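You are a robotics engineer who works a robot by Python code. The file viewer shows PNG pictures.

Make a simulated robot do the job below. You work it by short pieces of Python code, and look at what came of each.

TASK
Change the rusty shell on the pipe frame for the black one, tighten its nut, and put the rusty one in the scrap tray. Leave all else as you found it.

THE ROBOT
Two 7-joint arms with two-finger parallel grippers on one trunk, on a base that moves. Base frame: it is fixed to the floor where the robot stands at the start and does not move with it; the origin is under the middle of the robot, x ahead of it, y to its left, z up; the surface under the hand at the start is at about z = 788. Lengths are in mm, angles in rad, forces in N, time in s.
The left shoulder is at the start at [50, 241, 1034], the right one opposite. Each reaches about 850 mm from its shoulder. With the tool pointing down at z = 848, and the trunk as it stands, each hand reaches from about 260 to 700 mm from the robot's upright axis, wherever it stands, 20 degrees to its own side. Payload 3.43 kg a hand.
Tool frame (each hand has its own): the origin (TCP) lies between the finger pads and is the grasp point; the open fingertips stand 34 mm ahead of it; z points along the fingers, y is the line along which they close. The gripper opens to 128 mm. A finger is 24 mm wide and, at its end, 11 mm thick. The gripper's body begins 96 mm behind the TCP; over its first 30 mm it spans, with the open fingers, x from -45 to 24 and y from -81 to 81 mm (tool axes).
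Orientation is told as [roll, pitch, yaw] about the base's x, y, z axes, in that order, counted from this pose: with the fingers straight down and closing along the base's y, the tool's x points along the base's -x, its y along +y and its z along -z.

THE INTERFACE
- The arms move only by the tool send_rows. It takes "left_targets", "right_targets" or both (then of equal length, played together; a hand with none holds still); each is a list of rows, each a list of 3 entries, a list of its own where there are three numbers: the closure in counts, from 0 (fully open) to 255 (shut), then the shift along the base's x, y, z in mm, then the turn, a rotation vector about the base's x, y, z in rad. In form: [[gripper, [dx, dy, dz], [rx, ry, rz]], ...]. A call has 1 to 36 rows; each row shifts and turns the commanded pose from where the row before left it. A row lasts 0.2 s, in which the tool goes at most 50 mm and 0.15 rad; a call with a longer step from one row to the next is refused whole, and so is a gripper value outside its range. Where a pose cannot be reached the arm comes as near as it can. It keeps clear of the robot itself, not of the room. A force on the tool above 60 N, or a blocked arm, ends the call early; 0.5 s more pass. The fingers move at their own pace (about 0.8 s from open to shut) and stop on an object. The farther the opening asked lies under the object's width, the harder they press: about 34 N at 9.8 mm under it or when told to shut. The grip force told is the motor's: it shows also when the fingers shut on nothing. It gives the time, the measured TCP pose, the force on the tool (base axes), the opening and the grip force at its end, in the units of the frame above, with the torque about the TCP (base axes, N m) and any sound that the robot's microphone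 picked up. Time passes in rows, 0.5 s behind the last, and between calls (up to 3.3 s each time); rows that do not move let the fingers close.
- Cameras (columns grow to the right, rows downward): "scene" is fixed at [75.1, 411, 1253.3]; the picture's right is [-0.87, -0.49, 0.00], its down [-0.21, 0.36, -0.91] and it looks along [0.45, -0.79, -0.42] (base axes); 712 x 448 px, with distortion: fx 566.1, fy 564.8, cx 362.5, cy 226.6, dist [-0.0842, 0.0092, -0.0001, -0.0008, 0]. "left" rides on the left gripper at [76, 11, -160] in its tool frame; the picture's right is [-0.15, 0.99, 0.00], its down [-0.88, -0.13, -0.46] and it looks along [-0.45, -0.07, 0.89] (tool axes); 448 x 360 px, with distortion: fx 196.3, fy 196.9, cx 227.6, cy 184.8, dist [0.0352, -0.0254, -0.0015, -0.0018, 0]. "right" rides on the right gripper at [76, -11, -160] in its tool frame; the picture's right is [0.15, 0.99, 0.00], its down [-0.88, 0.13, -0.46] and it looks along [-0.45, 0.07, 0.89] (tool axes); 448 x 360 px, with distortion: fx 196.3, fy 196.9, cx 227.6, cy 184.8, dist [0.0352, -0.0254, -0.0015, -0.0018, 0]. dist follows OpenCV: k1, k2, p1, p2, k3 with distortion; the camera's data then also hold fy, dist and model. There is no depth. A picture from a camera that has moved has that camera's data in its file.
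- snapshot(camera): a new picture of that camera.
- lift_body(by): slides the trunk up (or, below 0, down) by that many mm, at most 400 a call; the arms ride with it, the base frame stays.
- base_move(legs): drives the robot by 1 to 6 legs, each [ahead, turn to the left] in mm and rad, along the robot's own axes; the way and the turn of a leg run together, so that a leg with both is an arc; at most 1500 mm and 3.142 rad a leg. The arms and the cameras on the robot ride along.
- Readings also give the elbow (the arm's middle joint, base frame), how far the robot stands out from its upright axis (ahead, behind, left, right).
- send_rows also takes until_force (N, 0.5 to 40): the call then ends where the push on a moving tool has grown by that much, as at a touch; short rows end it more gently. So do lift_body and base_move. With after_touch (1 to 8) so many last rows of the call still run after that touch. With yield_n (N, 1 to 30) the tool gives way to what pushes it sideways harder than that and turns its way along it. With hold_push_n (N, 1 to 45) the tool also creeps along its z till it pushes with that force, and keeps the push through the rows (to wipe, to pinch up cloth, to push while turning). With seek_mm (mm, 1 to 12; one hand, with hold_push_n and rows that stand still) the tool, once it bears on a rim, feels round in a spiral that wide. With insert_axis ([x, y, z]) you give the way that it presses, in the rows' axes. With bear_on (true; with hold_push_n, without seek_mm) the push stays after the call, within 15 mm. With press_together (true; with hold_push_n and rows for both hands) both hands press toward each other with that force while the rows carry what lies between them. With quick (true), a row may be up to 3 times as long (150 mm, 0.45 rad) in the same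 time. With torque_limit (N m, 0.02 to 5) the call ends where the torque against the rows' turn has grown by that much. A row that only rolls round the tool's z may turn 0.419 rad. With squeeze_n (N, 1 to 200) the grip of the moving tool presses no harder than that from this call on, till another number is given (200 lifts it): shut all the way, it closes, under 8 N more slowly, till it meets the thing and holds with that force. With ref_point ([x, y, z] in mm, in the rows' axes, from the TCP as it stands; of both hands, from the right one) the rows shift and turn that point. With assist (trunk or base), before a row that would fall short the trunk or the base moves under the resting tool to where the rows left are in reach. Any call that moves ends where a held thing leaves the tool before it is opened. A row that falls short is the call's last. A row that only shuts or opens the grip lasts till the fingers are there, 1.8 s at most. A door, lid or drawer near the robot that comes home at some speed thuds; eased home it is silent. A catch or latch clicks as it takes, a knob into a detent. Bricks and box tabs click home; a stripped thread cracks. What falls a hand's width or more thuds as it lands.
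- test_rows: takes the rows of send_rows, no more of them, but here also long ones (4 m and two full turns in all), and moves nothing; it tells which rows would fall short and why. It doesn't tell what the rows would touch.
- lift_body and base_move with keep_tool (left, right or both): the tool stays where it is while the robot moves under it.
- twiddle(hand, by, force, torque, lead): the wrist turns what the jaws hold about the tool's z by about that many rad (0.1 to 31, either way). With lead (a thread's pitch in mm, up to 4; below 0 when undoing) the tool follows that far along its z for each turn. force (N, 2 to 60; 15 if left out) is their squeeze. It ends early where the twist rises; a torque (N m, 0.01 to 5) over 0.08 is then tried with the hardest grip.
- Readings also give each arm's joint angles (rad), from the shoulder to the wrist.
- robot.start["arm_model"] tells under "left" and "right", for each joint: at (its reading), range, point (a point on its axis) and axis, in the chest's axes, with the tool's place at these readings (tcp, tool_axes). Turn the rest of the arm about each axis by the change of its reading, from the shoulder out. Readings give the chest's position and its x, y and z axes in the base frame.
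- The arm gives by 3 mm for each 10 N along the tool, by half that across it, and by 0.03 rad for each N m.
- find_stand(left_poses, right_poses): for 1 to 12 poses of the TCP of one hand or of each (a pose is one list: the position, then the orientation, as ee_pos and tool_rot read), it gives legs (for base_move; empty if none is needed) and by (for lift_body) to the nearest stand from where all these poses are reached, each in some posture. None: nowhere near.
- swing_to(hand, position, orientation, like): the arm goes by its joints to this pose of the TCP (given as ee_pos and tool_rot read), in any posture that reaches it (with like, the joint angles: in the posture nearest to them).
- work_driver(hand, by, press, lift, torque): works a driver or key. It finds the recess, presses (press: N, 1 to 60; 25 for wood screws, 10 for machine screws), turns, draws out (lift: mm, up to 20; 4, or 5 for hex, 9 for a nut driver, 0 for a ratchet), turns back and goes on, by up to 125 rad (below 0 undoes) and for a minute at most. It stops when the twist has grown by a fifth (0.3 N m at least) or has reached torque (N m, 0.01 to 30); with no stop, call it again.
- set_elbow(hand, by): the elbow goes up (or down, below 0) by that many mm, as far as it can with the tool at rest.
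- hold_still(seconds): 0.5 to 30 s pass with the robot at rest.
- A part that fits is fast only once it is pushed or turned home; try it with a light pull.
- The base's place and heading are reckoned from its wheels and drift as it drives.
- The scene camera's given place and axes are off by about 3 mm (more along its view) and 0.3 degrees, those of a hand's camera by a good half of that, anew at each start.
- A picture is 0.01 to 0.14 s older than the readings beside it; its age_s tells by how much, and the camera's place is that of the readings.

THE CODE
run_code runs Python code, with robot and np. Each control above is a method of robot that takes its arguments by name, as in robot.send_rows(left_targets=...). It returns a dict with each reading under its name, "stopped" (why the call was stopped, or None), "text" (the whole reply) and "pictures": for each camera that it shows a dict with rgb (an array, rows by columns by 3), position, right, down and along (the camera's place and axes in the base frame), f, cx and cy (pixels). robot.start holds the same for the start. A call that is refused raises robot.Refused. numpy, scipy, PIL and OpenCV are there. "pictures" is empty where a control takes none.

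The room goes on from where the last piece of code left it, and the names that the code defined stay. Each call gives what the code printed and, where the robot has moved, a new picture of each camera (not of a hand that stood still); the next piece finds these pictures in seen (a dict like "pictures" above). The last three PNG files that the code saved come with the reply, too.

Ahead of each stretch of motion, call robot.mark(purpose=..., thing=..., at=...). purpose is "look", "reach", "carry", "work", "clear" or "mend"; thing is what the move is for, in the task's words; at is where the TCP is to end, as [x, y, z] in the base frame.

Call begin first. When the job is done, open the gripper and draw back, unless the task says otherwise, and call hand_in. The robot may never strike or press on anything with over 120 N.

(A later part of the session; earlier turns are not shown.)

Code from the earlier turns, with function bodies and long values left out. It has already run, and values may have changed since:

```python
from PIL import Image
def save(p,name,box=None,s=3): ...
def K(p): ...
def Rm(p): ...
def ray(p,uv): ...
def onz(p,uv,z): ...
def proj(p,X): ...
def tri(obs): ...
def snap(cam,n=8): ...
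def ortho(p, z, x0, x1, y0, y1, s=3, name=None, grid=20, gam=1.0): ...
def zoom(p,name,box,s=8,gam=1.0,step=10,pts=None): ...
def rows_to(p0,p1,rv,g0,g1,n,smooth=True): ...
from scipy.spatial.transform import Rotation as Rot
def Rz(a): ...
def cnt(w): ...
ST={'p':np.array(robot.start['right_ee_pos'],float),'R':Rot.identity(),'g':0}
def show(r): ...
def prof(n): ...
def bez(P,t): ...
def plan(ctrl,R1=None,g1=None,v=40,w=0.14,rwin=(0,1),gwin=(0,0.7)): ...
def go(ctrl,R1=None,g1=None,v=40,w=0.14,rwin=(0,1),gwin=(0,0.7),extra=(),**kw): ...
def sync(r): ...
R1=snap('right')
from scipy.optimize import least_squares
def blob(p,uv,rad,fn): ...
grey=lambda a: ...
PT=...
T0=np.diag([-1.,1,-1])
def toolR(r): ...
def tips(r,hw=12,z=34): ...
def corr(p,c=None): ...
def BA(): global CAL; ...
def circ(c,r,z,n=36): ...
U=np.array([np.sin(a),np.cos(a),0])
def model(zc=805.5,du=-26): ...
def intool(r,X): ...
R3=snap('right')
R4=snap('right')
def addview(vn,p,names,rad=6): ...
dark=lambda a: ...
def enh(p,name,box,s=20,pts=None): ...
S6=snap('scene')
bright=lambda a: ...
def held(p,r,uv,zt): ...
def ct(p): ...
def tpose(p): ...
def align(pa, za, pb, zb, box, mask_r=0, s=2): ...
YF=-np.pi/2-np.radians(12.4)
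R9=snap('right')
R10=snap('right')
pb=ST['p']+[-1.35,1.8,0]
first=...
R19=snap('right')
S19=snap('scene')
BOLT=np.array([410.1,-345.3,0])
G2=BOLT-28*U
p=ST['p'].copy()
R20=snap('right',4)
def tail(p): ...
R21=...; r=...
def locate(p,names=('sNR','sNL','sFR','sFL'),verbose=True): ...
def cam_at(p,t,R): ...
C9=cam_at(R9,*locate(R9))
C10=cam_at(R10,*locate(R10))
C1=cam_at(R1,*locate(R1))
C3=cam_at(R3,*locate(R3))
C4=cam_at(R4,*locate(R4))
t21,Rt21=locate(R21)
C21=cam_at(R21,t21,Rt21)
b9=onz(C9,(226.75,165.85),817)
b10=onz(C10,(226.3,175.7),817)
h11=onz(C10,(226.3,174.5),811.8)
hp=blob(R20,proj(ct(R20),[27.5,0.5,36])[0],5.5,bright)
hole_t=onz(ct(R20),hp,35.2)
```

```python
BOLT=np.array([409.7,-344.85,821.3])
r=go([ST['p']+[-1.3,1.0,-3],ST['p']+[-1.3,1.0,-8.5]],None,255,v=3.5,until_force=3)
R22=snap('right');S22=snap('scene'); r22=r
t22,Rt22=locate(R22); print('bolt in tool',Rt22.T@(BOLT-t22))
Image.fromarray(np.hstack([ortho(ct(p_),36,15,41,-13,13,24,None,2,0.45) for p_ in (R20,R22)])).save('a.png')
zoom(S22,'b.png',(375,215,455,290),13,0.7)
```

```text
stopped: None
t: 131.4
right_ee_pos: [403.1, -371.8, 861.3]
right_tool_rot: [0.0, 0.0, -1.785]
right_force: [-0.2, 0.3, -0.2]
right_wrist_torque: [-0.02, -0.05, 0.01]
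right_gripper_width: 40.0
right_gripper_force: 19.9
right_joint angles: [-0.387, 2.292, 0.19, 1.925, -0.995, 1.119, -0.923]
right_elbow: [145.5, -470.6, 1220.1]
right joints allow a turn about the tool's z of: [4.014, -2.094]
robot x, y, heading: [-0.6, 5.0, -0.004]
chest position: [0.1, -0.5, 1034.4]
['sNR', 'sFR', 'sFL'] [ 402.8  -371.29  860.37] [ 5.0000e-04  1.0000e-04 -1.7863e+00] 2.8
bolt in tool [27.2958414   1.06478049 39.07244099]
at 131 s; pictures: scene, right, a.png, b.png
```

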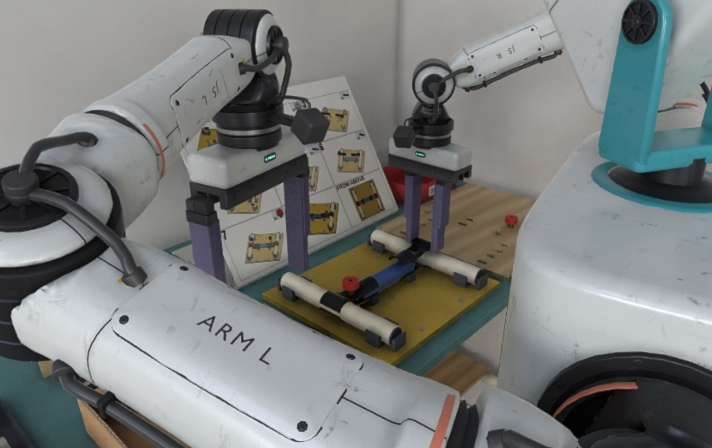

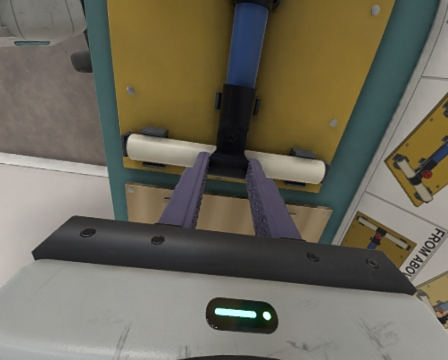

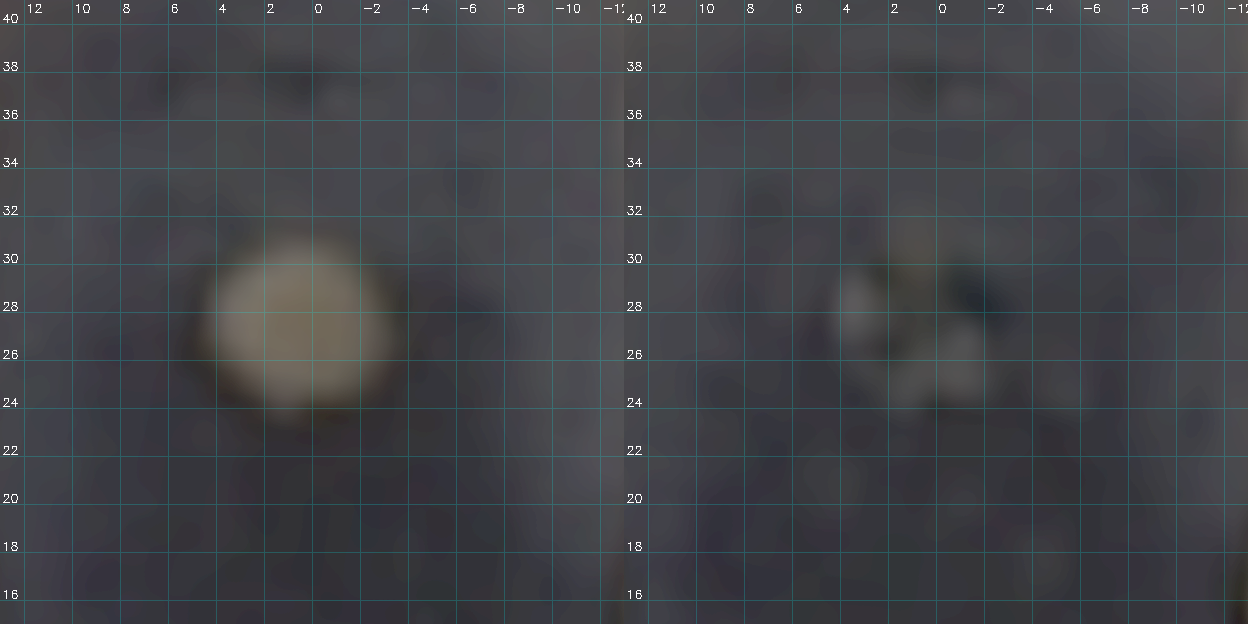

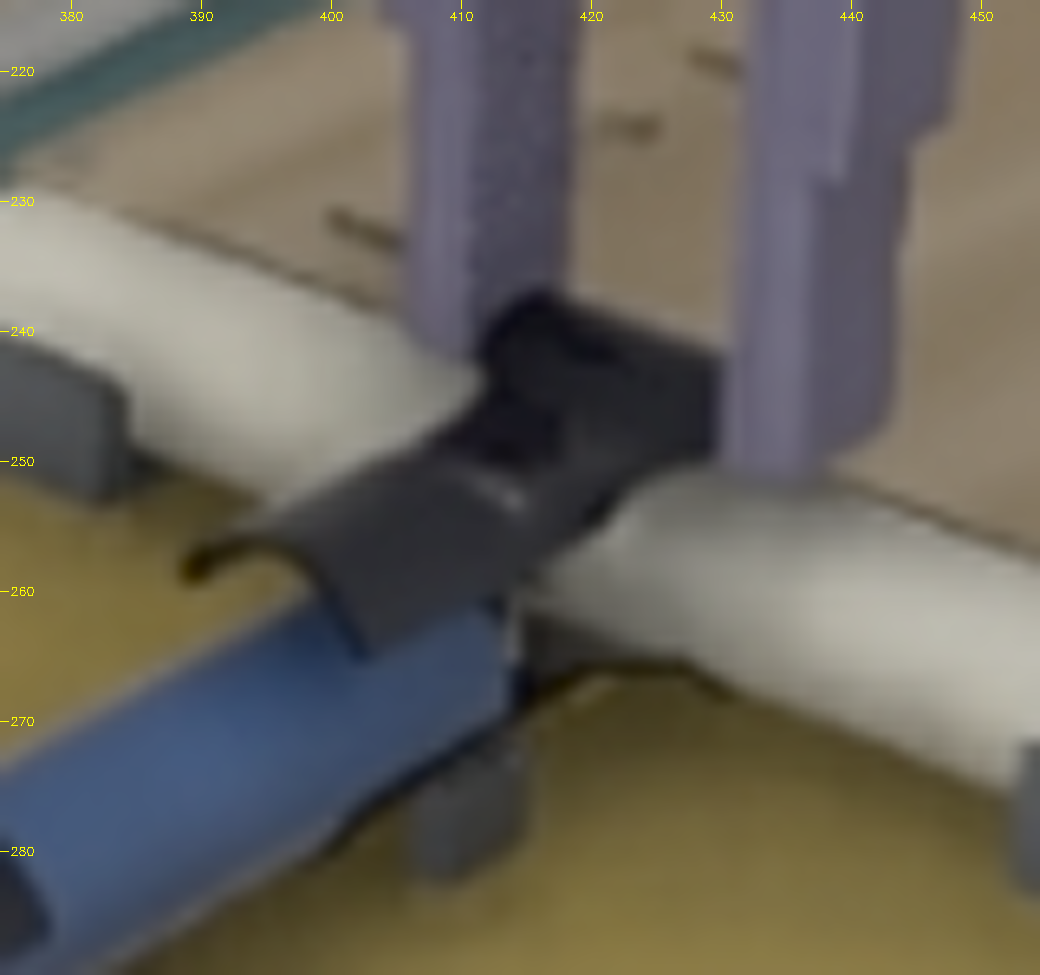

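```python
r=go([ST['p']+[0.25,-0.45,-0.5],ST['p']+[0.25,-0.45,-1],ST['p']+[0.25,-0.45,-11]],None,255,v=1.2,until_force=2.5)
R23=snap('right');S23=snap('scene'); r23=r
t23,Rt23=locate(R23); print('bolt in tool',Rt23.T@(BOLT-t23))
ortho(ct(R23),36,-30,100,-45,45,9,'a.png',10,0.5)
zoom(S23,'b.png',(375,215,455,290),13,0.7)
```

```text
stopped: stopped in row 9 (right hand): the force on the tool changed by as much as was asked; the commanded pose now lies on the row's line, as far along as the tool got
t: 133.7
right_ee_pos: [403.0, -373.2, 854.3]
right_tool_rot: [0.0, 0.0, -1.785]
right_force: [-0.6, -0.3, -0.2]
right_wrist_torque: [-0.02, -0.03, 0.0]
right_gripper_width: 40.0
right_gripper_force: 20.0
right_joint angles: [-0.403, 2.288, 0.185, 1.929, -1.007, 1.101, -0.918]
right_elbow: [149.5, -472.0, 1216.1]
right joints allow a turn about the tool's z of: [4.014, -2.094]
robot x, y, heading: [-0.6, 5.0, -0.004]
chest position: [0.1, -0.5, 1034.4]
stopped in row 9 (right hand): the force on the tool changed by as much as was asked; the commanded pose now lies on the row's line, as far along as the tool got
['sNR', 'sFR'] [ 402.88 -372.23  852.88] [-2.0000e-04 -1.0000e-04 -1.7875e+00] 1.3
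bolt in tool [28.21189264  0.77896575 31.58123368]
at 134 s; pictures: scene, right, a.png, b.png
```

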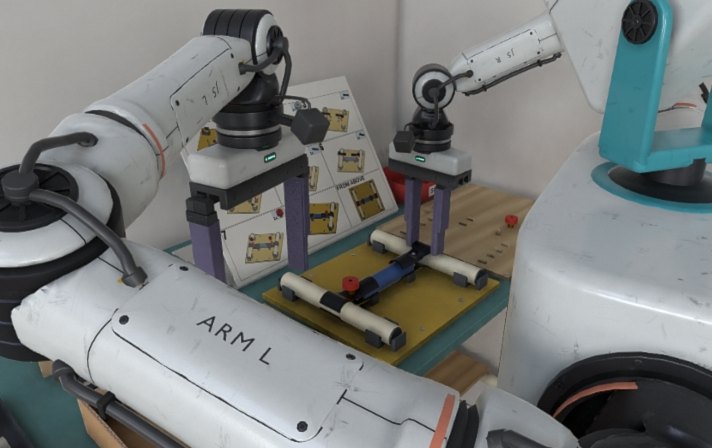

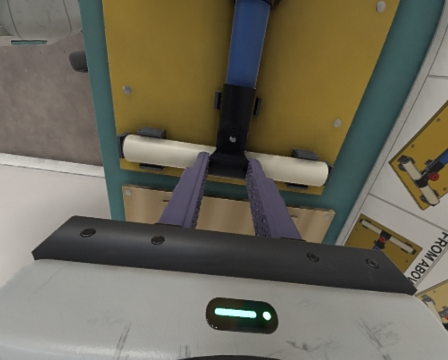

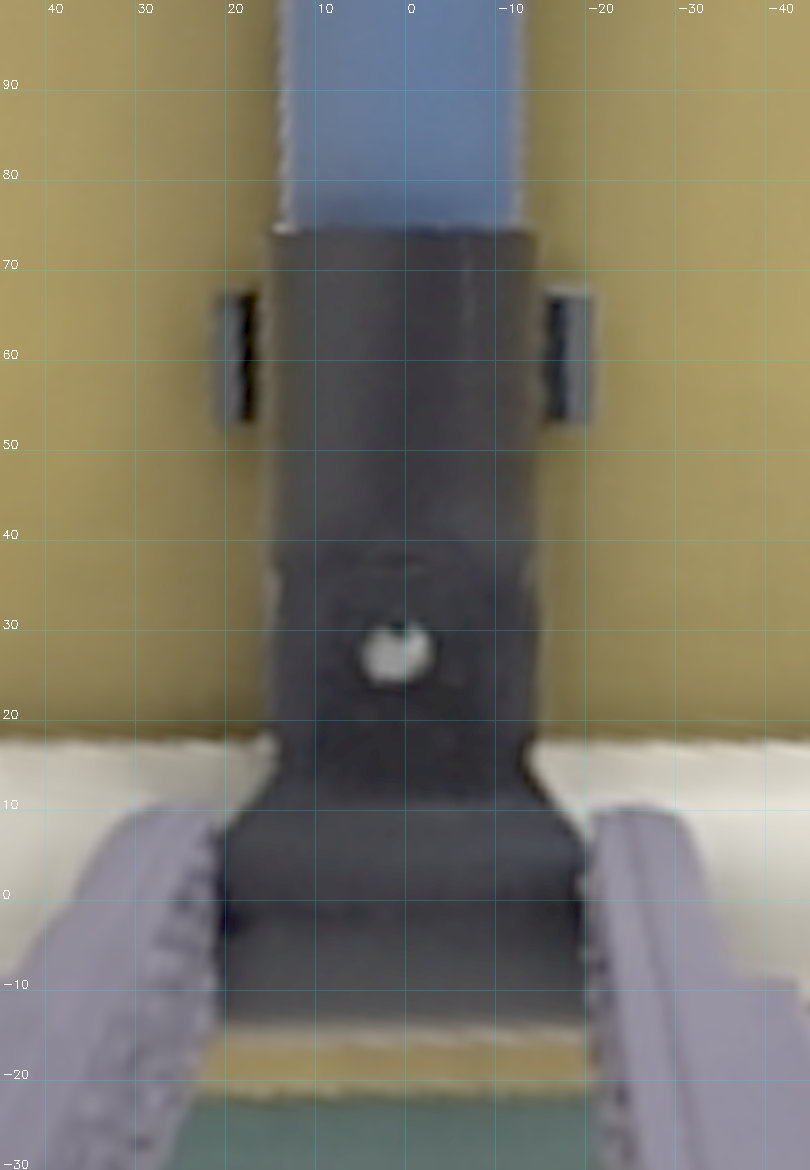

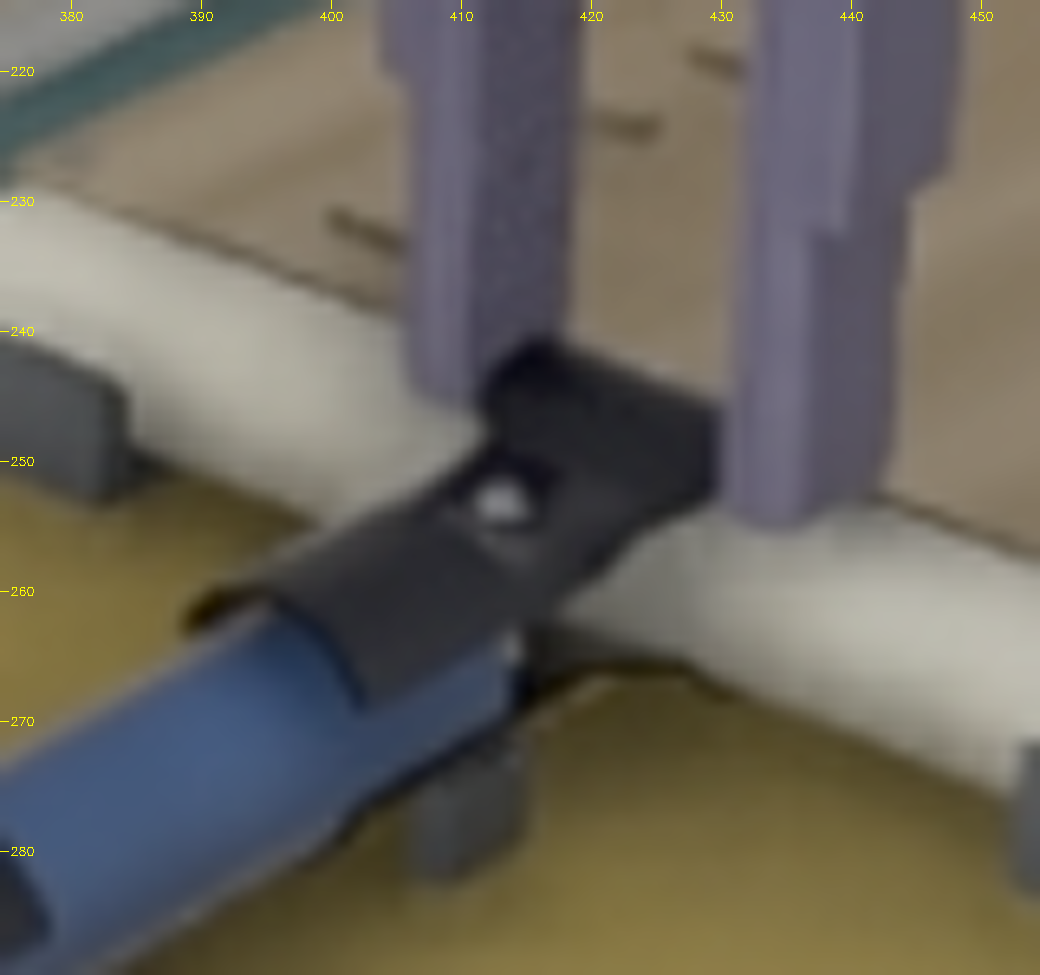

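```python
robot.mark(purpose='clear',thing="the black shell on the pipe frame",at=[403,-372.5,900])
r=robot.send_rows(right_targets=[[cnt(47),[0,0,0.4],[0,0,0]]]); ST['g']=cnt(47); show(r)
R24=snap('right');S24=snap('scene'); r24=r
t24,Rt24=locate(R24); C24=cam_at(R24,t24,Rt24)
Image.fromarray(np.hstack([ortho(C,811,370,460,-400,-280,6,None,10,0.55) for C in (C9,C24)])).save('a.png')
Image.fromarray(np.hstack([zoom(S_,None,(380,230,445,290),11,0.65) for S_ in (S6,S24)])).save('b.png')
```

```text
stopped: None
t: 134.5
right_ee_pos: [403.0, -373.2, 854.4]
right_tool_rot: [0.0, 0.0, -1.785]
right_force: [0.0, -0.2, 0.5]
right_wrist_torque: [0.03, 0.01, -0.01]
right_gripper_width: 46.8
right_gripper_force: 0.0
right_joint angles: [-0.403, 2.288, 0.185, 1.929, -1.007, 1.101, -0.918]
right_elbow: [149.5, -472.0, 1216.1]
right joints allow a turn about the tool's z of: [4.014, -2.094]
robot x, y, heading: [-0.6, 5.0, -0.004]
chest position: [0.1, -0.5, 1034.4]
['sNR', 'sFR'] [ 402.85 -372.19  852.93] [-2.0000e-04 -4.0000e-04 -1.7875e+00] 1.4
at 135 s; pictures: scene, right, a.png, b.png
```

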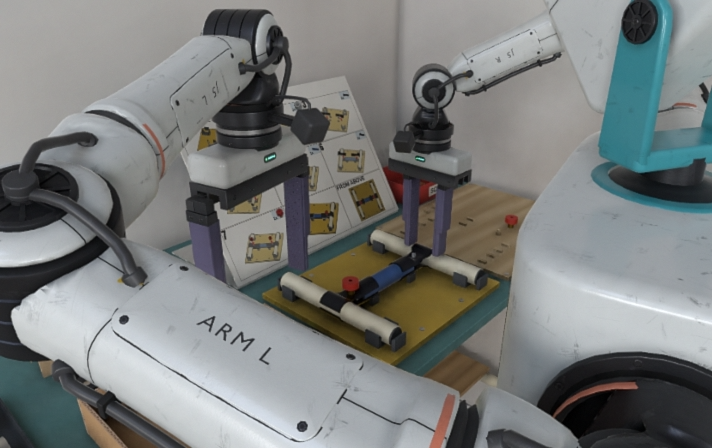

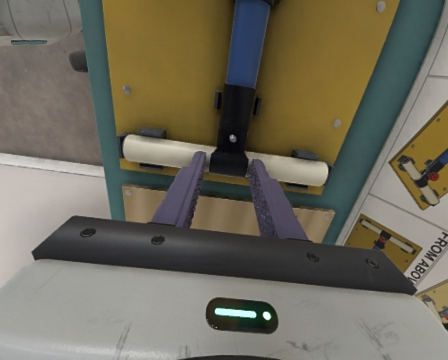

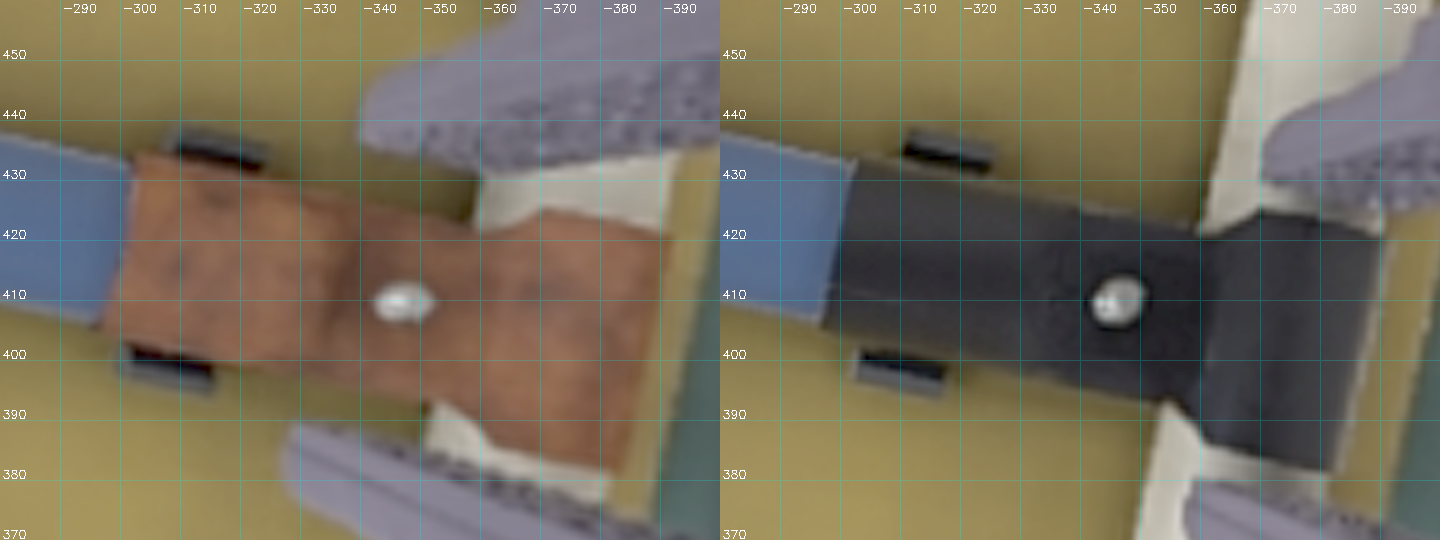

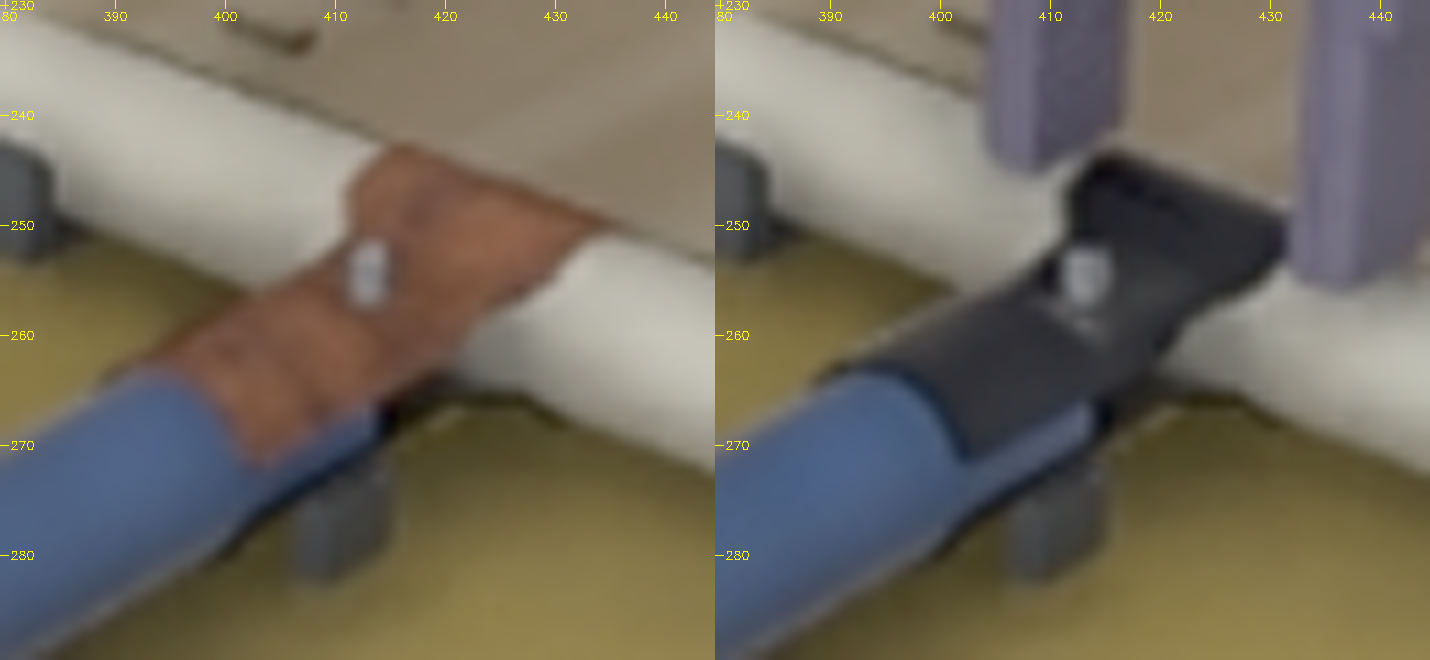

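```python
print('bolt now',onz(C24,blob(R24,proj(C24,[409.7,-344.85,817.5])[0],6.5,bright),817.5))
ST['p']=np.array([402.9,-372.6,853.5]); ST['R']=Rz(-1.786)
NP=np.array([317.9,-600.2])
robot.mark(purpose='reach',thing="the nut on its parking pin",at=[NP[0],NP[1],832.5])
p=ST['p']
c=[[p[0],p[1],905],[p[0],p[1],905],[NP[0],NP[1],905],[NP[0],NP[1],895],[NP[0],NP[1],852]]
rows,_,_,_,q=plan(c,Rz(YF),cnt(36),v=34,gwin=(0.3,0.31)); print(q.round(0))
t_=robot.test_rows(right_targets=rows)['text'];print(t_)
if t_.startswith('every'):
    r=go(c,Rz(YF),cnt(36),v=34,gwin=(0.3,0.31))
    R25=snap('right');S25=snap('scene'); r25=r
    zz=(tpose(R25)[0][2]+r['right_ee_pos'][2]+852)/3
    h=blob(R25,proj(ct(R25),[0,0,zz-809.4])[0],5,dark); nt=onz(ct(R25),h,zz-809.4); print(tpose(R25)[0],h,nt)
    zoom(R25,'a.png',(185,125,275,205),12,0.7,pts=[h])
    zoom(S25,'b.png',(385,185,535,285),8,0.7)
```

```text
bolt now [ 409.5229103  -344.03122176  817.5       ]
[[ 403. -373.  854.]
 [ 403. -373.  865.]
 [ 399. -382.  886.]
 [ 389. -410.  896.]
 [ 378. -440.  899.]
 [ 366. -470.  900.]
 [ 355. -500.  900.]
 [ 344. -530.  898.]
 [ 333. -560.  893.]
 [ 322. -588.  883.]
 [ 318. -600.  863.]
 [ 318. -600.  852.]]
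every row is in reach
stopped: None
t: 137.2
right_ee_pos: [319.2, -600.8, 854.3]
right_tool_rot: [-0.002, 0.0, -1.785]
right_force: [0.2, 0.3, -0.5]
right_wrist_torque: [0.01, 0.0, 0.0]
right_gripper_width: 35.3
right_gripper_force: 0.1
right_joint angles: [0.281, 1.993, -0.545, 1.607, -1.162, 1.339, -1.543]
right_elbow: [34.7, -524.2, 1153.4]
right joints allow a turn about the tool's z of: [5.061, -1.396]
robot x, y, heading: [-0.6, 5.0, -0.004]
chest position: [0.1, -0.5, 1034.3]
[ 318.25704575 -601.07806294  852.68356646] (np.float64(226.87), np.float64(161.83)) [-0.06197569 -0.56625158 43.59452215]
at 137 s; pictures: scene, right, a.png, b.png
```

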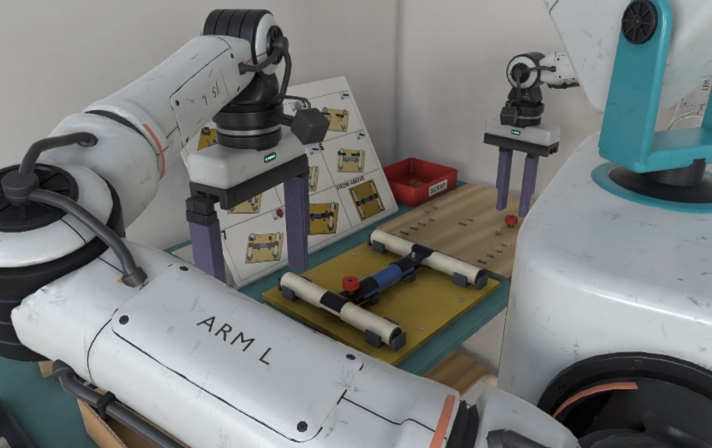

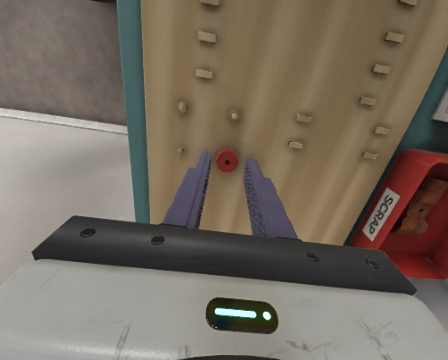

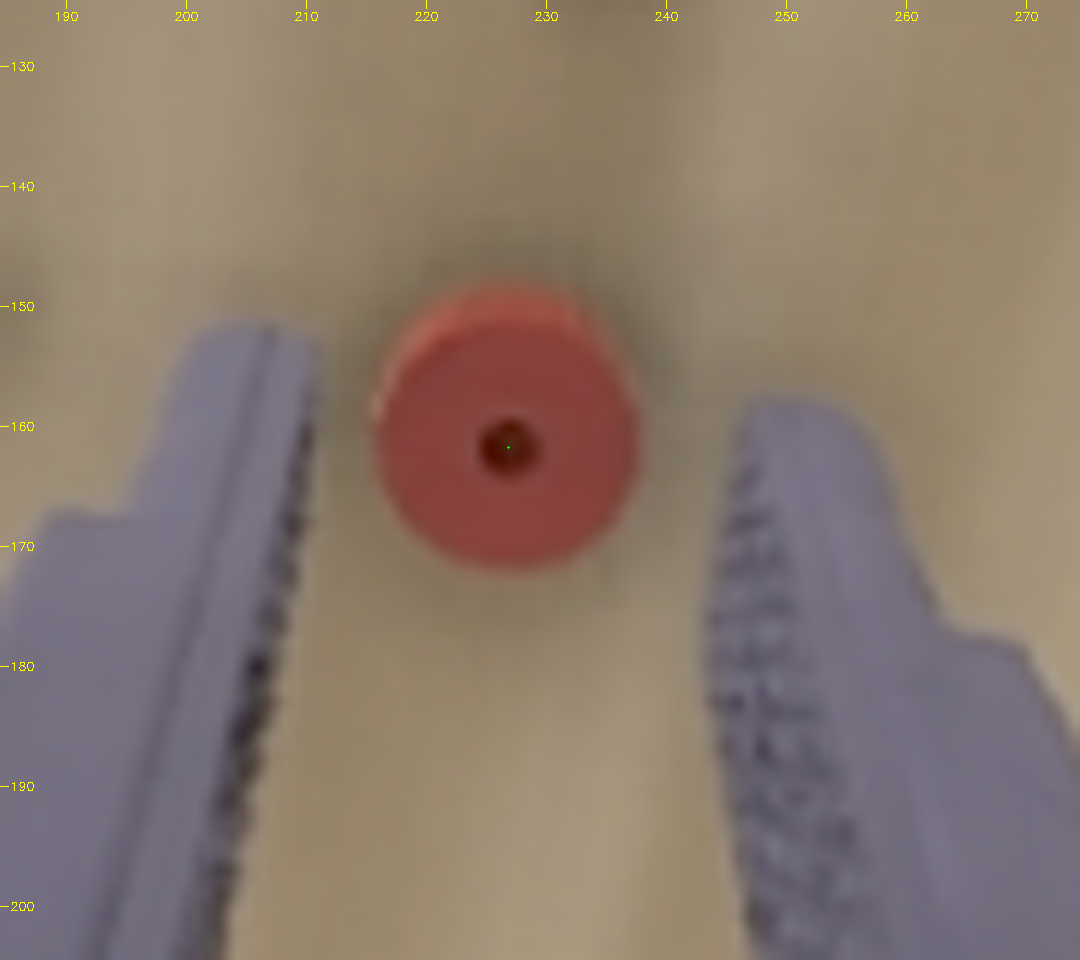

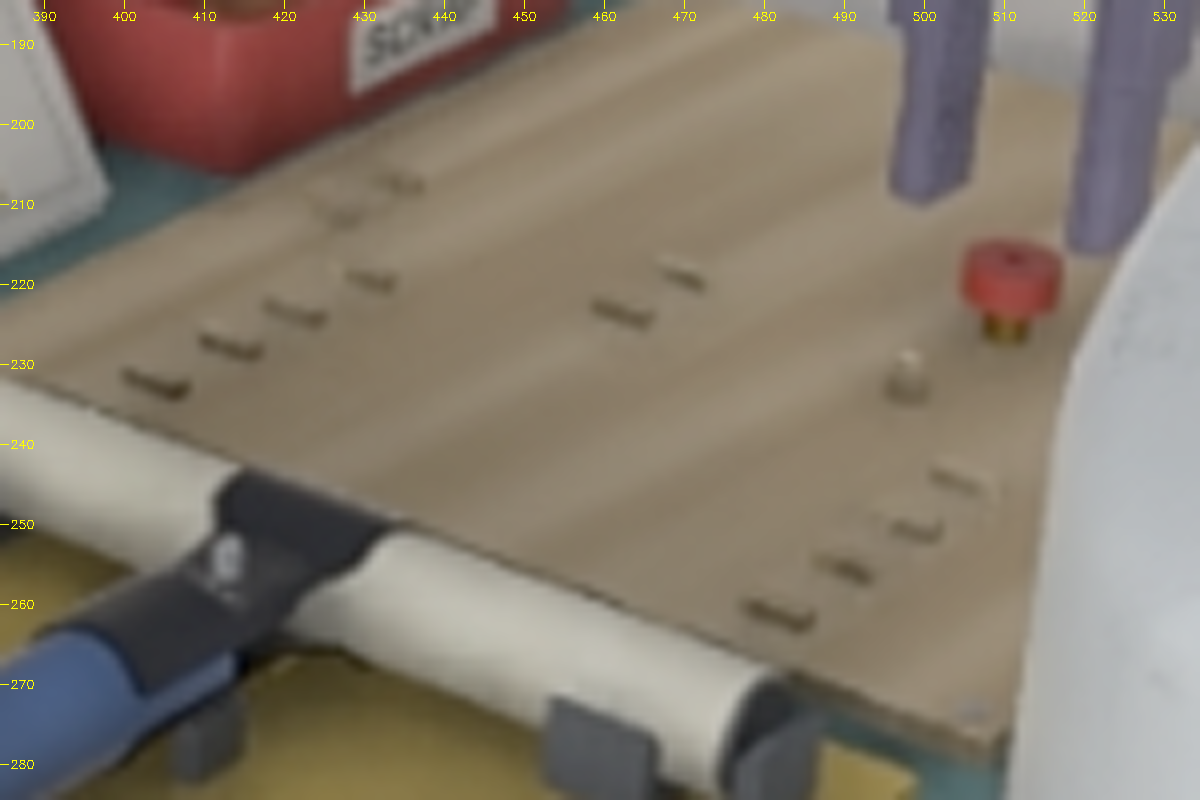

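```python
pn=ST['p']+[-0.8,0.2,-20.4]
r=go([pn],None,None,v=8)
r=robot.send_rows(right_targets=[[255,[0,0,0],[0,0,0]]],squeeze_n=30); show(r); ST['g']=255
R26=snap('right',4); h=blob(R26,(227.4,169.8),5,dark); print(h,onz(ct(R26),h,23.2))
if 22.5<r['right_gripper_width']<25.5:
    robot.mark(purpose='carry',thing="the nut, onto the bolt",at=[409.7,-344.7,866])
    r=go([pn+[0,0,16]],None,255,v=5,until_force=10)
    if not r['stopped']:
        c=[[pn[0],pn[1],905],[pn[0],pn[1],910],[409.7,-344.7,920],[409.7,-344.7,910],[409.7,-344.7,873]]
        rows,_,_,_,q=plan(c,Rz(YF),255,v=32)
        t_=robot.test_rows(right_targets=rows)['text'];print(t_)
        if t_.startswith('every'): r=go(c,Rz(YF),255,v=32)
R27=snap('right');S27=snap('scene'); r27=r
h=blob(R27,(227.4,169.8),5,dark); nt=onz(ct(R27),h,23.2); print(h,nt)
t27,Rt27=locate(R27); BOLT=np.array([409.65,-344.6,821.3]); print('bolt in tool',Rt27.T@(BOLT-t27))
zoom(R27,'a.png',(185,125,275,205),12,0.6,pts=[h])
zoom(S27,'b.png',(385,215,445,275),16,0.7)
```

```text
stopped: None
t: 138.3
right_ee_pos: [318.2, -600.3, 833.4]
right_tool_rot: [-0.002, 0.0, -1.785]
right_force: [0.3, 0.5, -0.7]
right_wrist_torque: [0.0, 0.02, -0.01]
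right_gripper_width: 35.3
right_gripper_force: 0.1
right_joint angles: [0.279, 1.972, -0.585, 1.621, -1.183, 1.29, -1.532]
right_elbow: [33.2, -529.3, 1145.1]
right joints allow a turn about the tool's z of: [5.061, -1.396]
robot x, y, heading: [-0.6, 5.0, -0.004]
chest position: [0.1, -0.5, 1034.3]
stopped: None
t: 139.4
right_ee_pos: [318.5, -600.7, 833.3]
right_tool_rot: [-0.002, 0.002, -1.791]
right_force: [-0.3, -0.2, 1.8]
right_mean force: [0.16, -0.14, -0.13]
right_wrist_torque: [0.04, -0.03, 0.02]
right_gripper_width: 23.6
right_gripper_force: 30.0
right_joint angles: [0.278, 1.972, -0.583, 1.62, -1.183, 1.29, -1.527]
right_elbow: [35.7, -531.0, 1141.5]
right joints allow a turn about the tool's z of: [5.061, -1.396]
robot x, y, heading: [-0.6, 5.0, -0.004]
chest position: [0.1, -0.5, 1034.3]
(np.float64(227.47), np.float64(169.3)) [-0.24047964  0.09411093 23.2       ]
stopped: None
t: 140.6
right_ee_pos: [317.3, -599.3, 849.6]
right_tool_rot: [-0.002, 0.0, -1.794]
right_force: [0.1, -0.7, 0.1]
right_wrist_torque: [-0.01, -0.01, 0.0]
right_gripper_width: 23.6
right_gripper_force: 30.2
right_joint angles: [0.284, 1.99, -0.56, 1.613, -1.168, 1.325, -1.536]
right_elbow: [34.0, -528.4, 1150.8]
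right joints allow a turn about the tool's z of: [5.061, -1.396]
robot x, y, heading: [-0.6, 5.0, -0.004]
chest position: [0.1, -0.5, 1034.3]
every row is in reach
stopped: None
t: 143.5
right_ee_pos: [411.4, -344.3, 875.7]
right_tool_rot: [0.0, 0.002, -1.794]
right_force: [0.4, -0.1, -0.6]
right_wrist_torque: [-0.04, 0.0, -0.01]
right_gripper_width: 23.6
right_gripper_force: 29.7
right_joint angles: [-0.438, 2.313, 0.316, 1.913, -0.983, 1.169, -0.846]
right_elbow: [160.1, -464.8, 1218.7]
right joints allow a turn about the tool's z of: [4.014, -2.269]
robot x, y, heading: [-0.6, 5.0, -0.004]
chest position: [0.0, -0.4, 1034.3]
(np.float64(227.47), np.float64(169.06)) [1.62596998e-02 5.67581471e-02 2.32000000e+01]
['sNR', 'sNL', 'sFR', 'sFL'] [ 411.39 -344.08  875.84] [ 4.000e-04  2.600e-03 -1.793e+00] 3.8
bolt in tool [-1.02723501 -1.59991362 54.53329037]
at 143 s; pictures: scene, right, a.png, b.png
```

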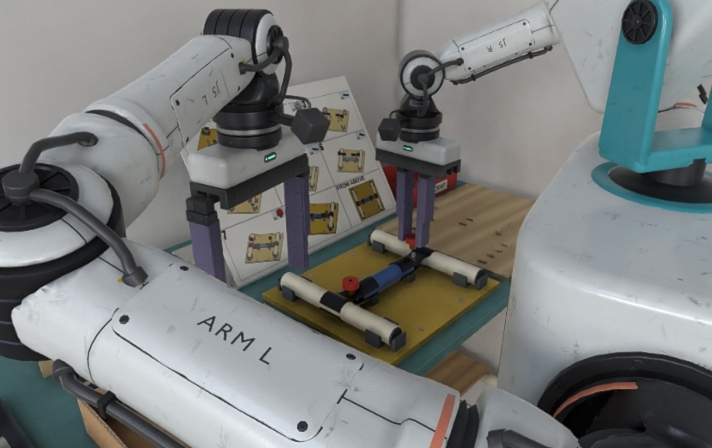

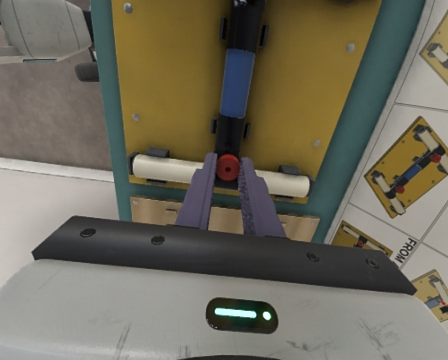

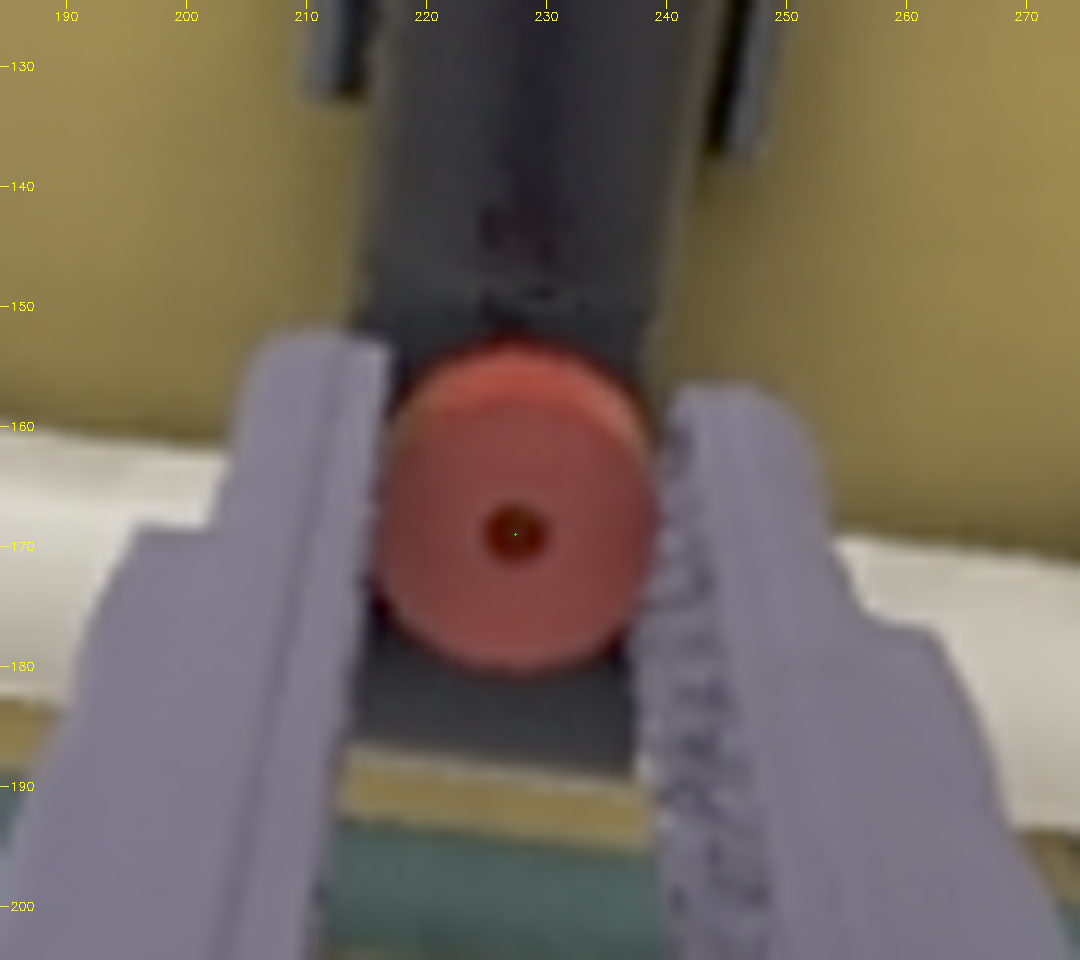

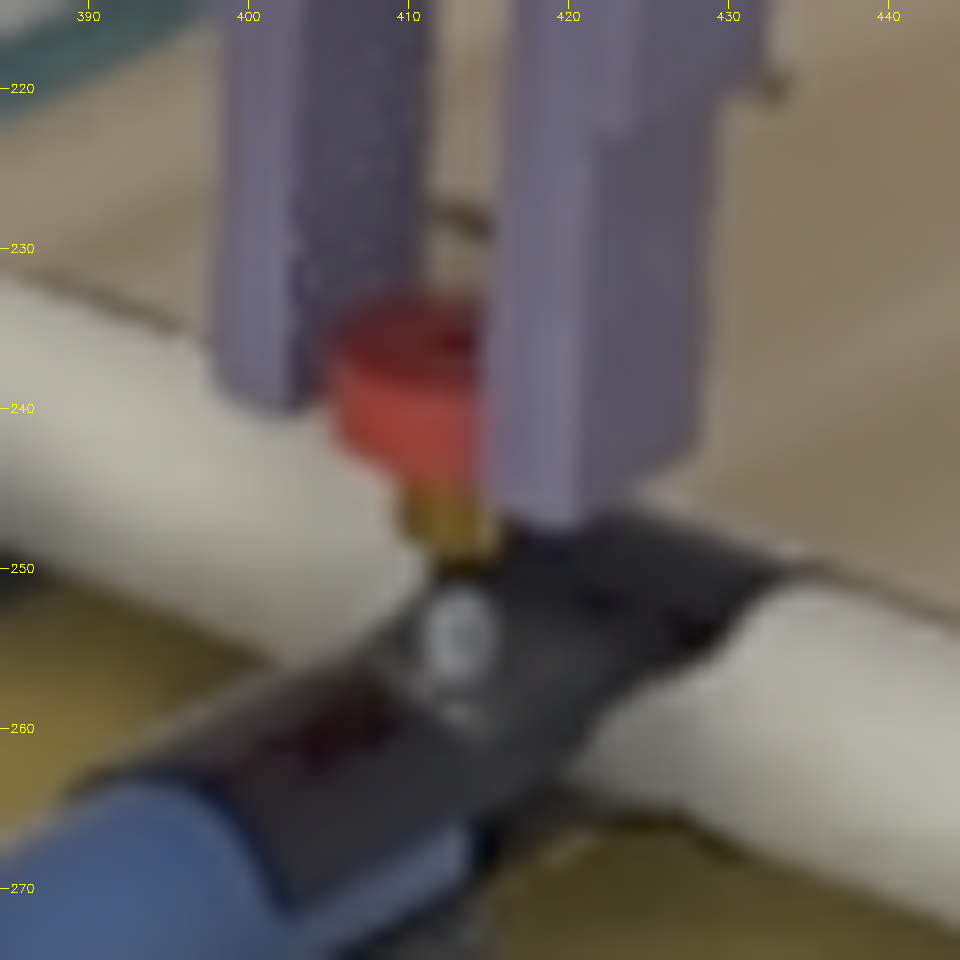

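```python
dv=np.array([-1.7,-0.4,0])
r=go([ST['p']+dv+[0,0,-2],ST['p']+dv+[0,0,-3],ST['p']+dv+[0,0,-4],ST['p']+dv+[0,0,-17]],None,255,v=1.6,until_force=3)
R28=snap('right');S28=snap('scene'); r28=r
h=blob(R28,(227.4,169.8),5,dark); nt=onz(ct(R28),h,23.6); print(h,nt)
t28,Rt28=locate(R28); print('bolt in tool',Rt28.T@(BOLT-t28))
zoom(R28,'a.png',(185,125,275,205),12,0.6,pts=[h])
zoom(S28,'b.png',(385,215,445,275),16,0.7)
```

```text
stopped: stopped in row 9 (right hand): the force on the tool changed by as much as was asked; the commanded pose now lies on the row's line, as far along as the tool got
t: 145.8
right_ee_pos: [410.1, -343.7, 864.6]
right_tool_rot: [0.0, 0.0, -1.79]
right_force: [1.7, -0.1, 0.6]
right_wrist_torque: [-0.04, 0.0, 0.0]
right_gripper_width: 23.6
right_gripper_force: 30.3
right_joint angles: [-0.454, 2.307, 0.304, 1.929, -1.002, 1.141, -0.836]
right_elbow: [161.7, -467.5, 1216.4]
right joints allow a turn about the tool's z of: [4.014, -2.269]
robot x, y, heading: [-0.6, 5.0, -0.004]
chest position: [0.1, -0.5, 1034.2]
stopped in row 9 (right hand): the force on the tool changed by as much as was asked; the commanded pose now lies on the row's line, as far along as the tool got
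(np.float64(227.41), np.float64(169.0)) [-9.32884442e-02  1.22700661e-02  2.36000000e+01]
['sNR', 'sFR', 'sFL'] [ 409.73 -344.84  864.49] [ 6.0000e-04  1.7000e-03 -1.7914e+00] 6.8
bolt in tool [ 0.13840289 -0.15806018 43.18535914]
at 146 s; pictures: scene, right, a.png, b.png
```

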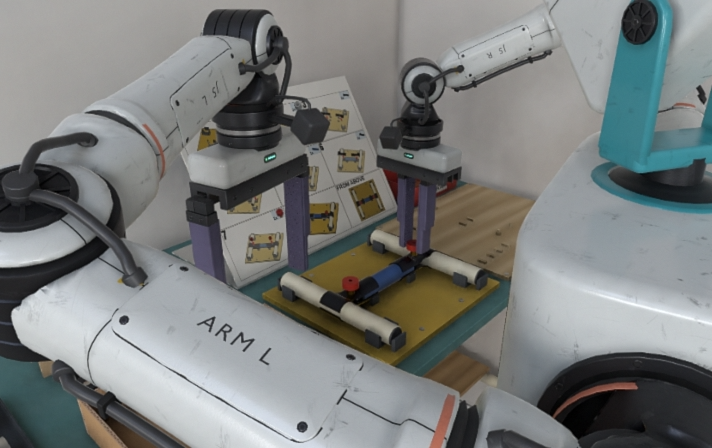

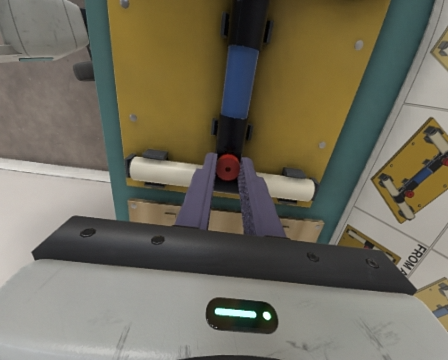

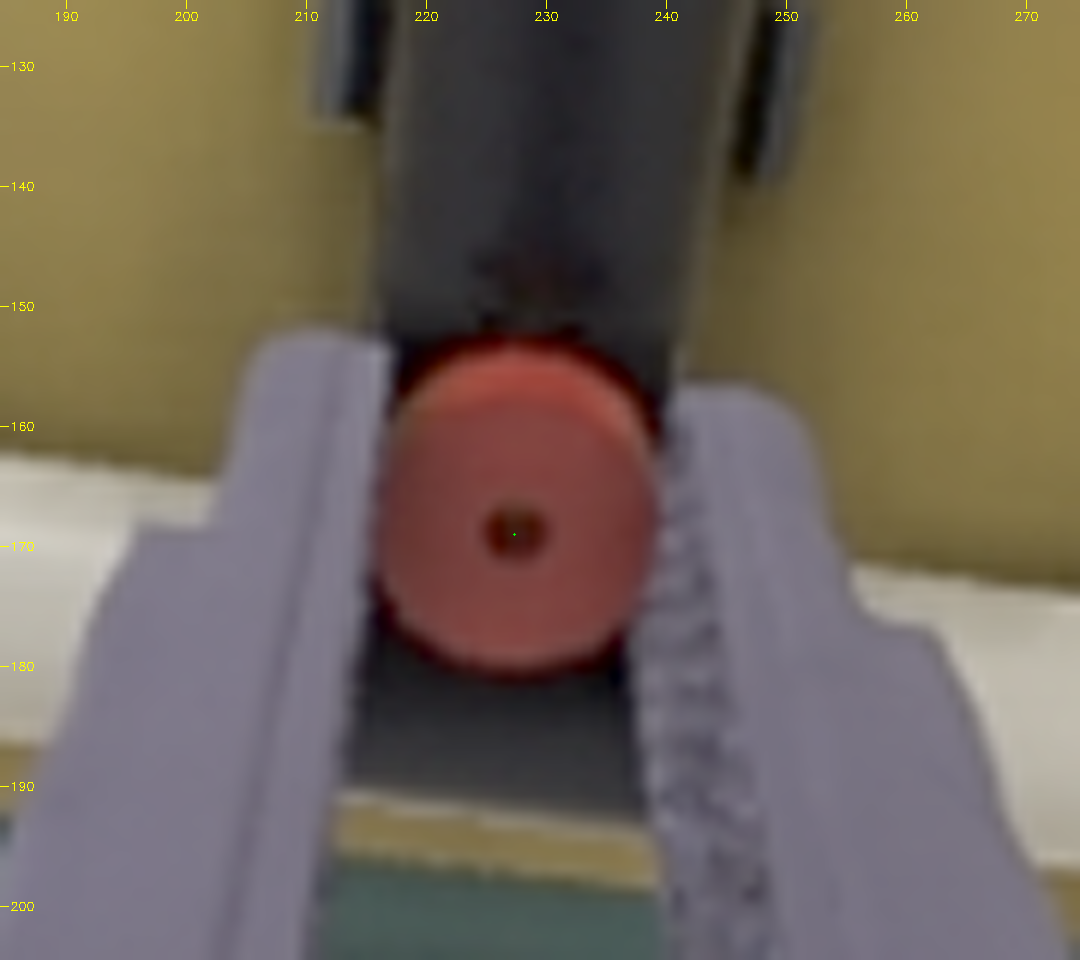

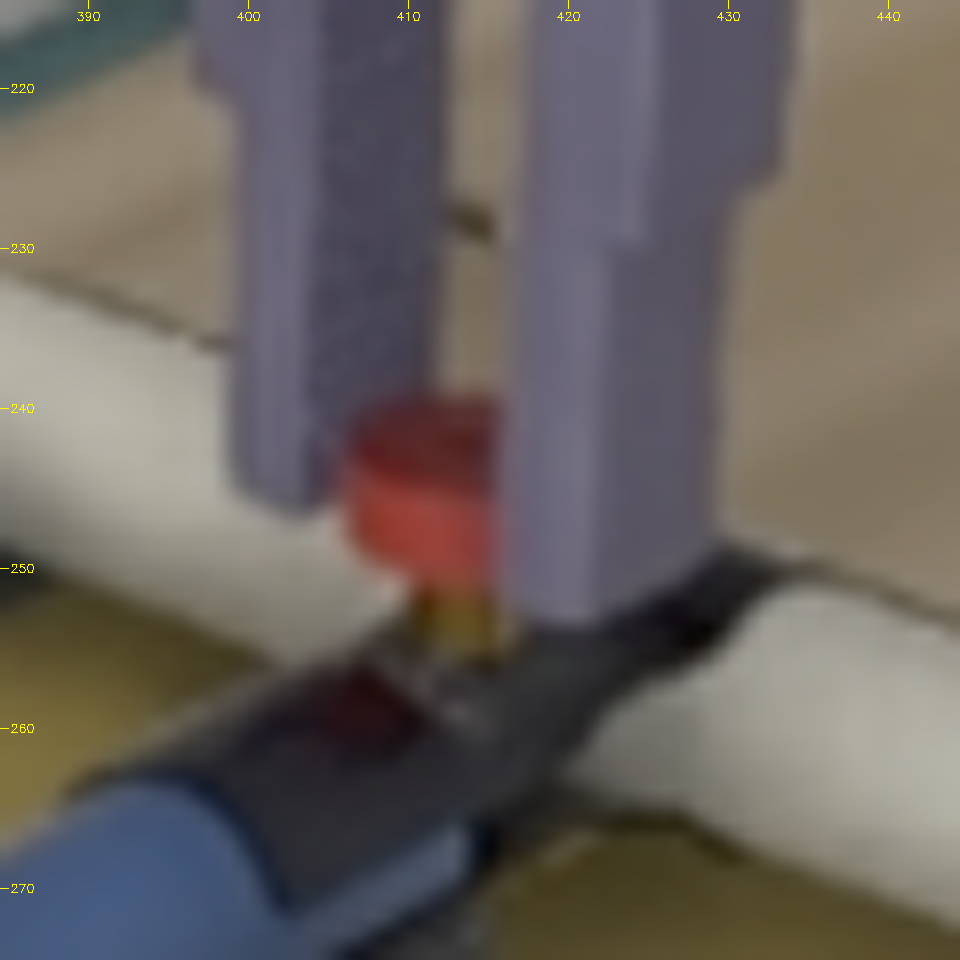

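```python
robot.mark(purpose='work',thing="the black shell's nut",at=[409.7,-344.7,858.7])
rows=[[255,[0,0,0],[0,0,0]]]*2+[[255,[0,0,0],[0,0,-a_]] for a_ in [0.12,0.22]+[0.3]*9+[0.22,0.12]]
t_=robot.test_rows(right_targets=rows)['text'];print(t_)
r=robot.send_rows(right_targets=rows,hold_push_n=4,torque_limit=0.15); show(r); sync(r)
R29=snap('right');S29=snap('scene'); r29=r
h=blob(R29,(227.4,169.8),5,dark); nt=onz(ct(R29),h,23.6); print(h,nt)
t29,Rt29=locate(R29,('sNR','sNL','sFR','sFL','bNL')); print('bolt in tool',Rt29.T@(BOLT-t29))
zoom(R29,'a.png',(185,125,275,205),12,0.6,pts=[h])
Image.fromarray(np.hstack([zoom(S_,None,(392,225,437,275),14,0.65,5) for S_ in (S28,S29)])).save('b.png')
```

```text
every row is in reach
stopped: None
t: 149.2
right_ee_pos: [409.2, -344.1, 865.6]
right_tool_rot: [-0.002, -0.004, 1.118]
right_force: [2.0, 0.7, 3.2]
right_wrist_torque: [-0.03, 0.03, -0.01]
right_gripper_width: 23.5
right_gripper_force: 29.4
right_joint angles: [-0.387, 2.58, 0.056, 1.934, -0.7, 0.916, 2.321]
right_elbow: [167.3, -405.8, 1272.4]
right joints allow a turn about the tool's z of: [0.524, -5.585]
robot x, y, heading: [-0.6, 5.0, -0.004]
chest position: [0.0, -0.3, 1034.3]
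(np.float64(227.55), np.float64(169.06)) [-0.13726901  0.16103118 23.6       ]
['sNR', 'sFR', 'bNL'] [ 410.18 -345.16  863.31] [-0.0047 -0.0033  1.1179] 21.5
bolt in tool [-0.13262004  0.92398626 42.00701715]
at 149 s; pictures: scene, right, a.png, b.png
```

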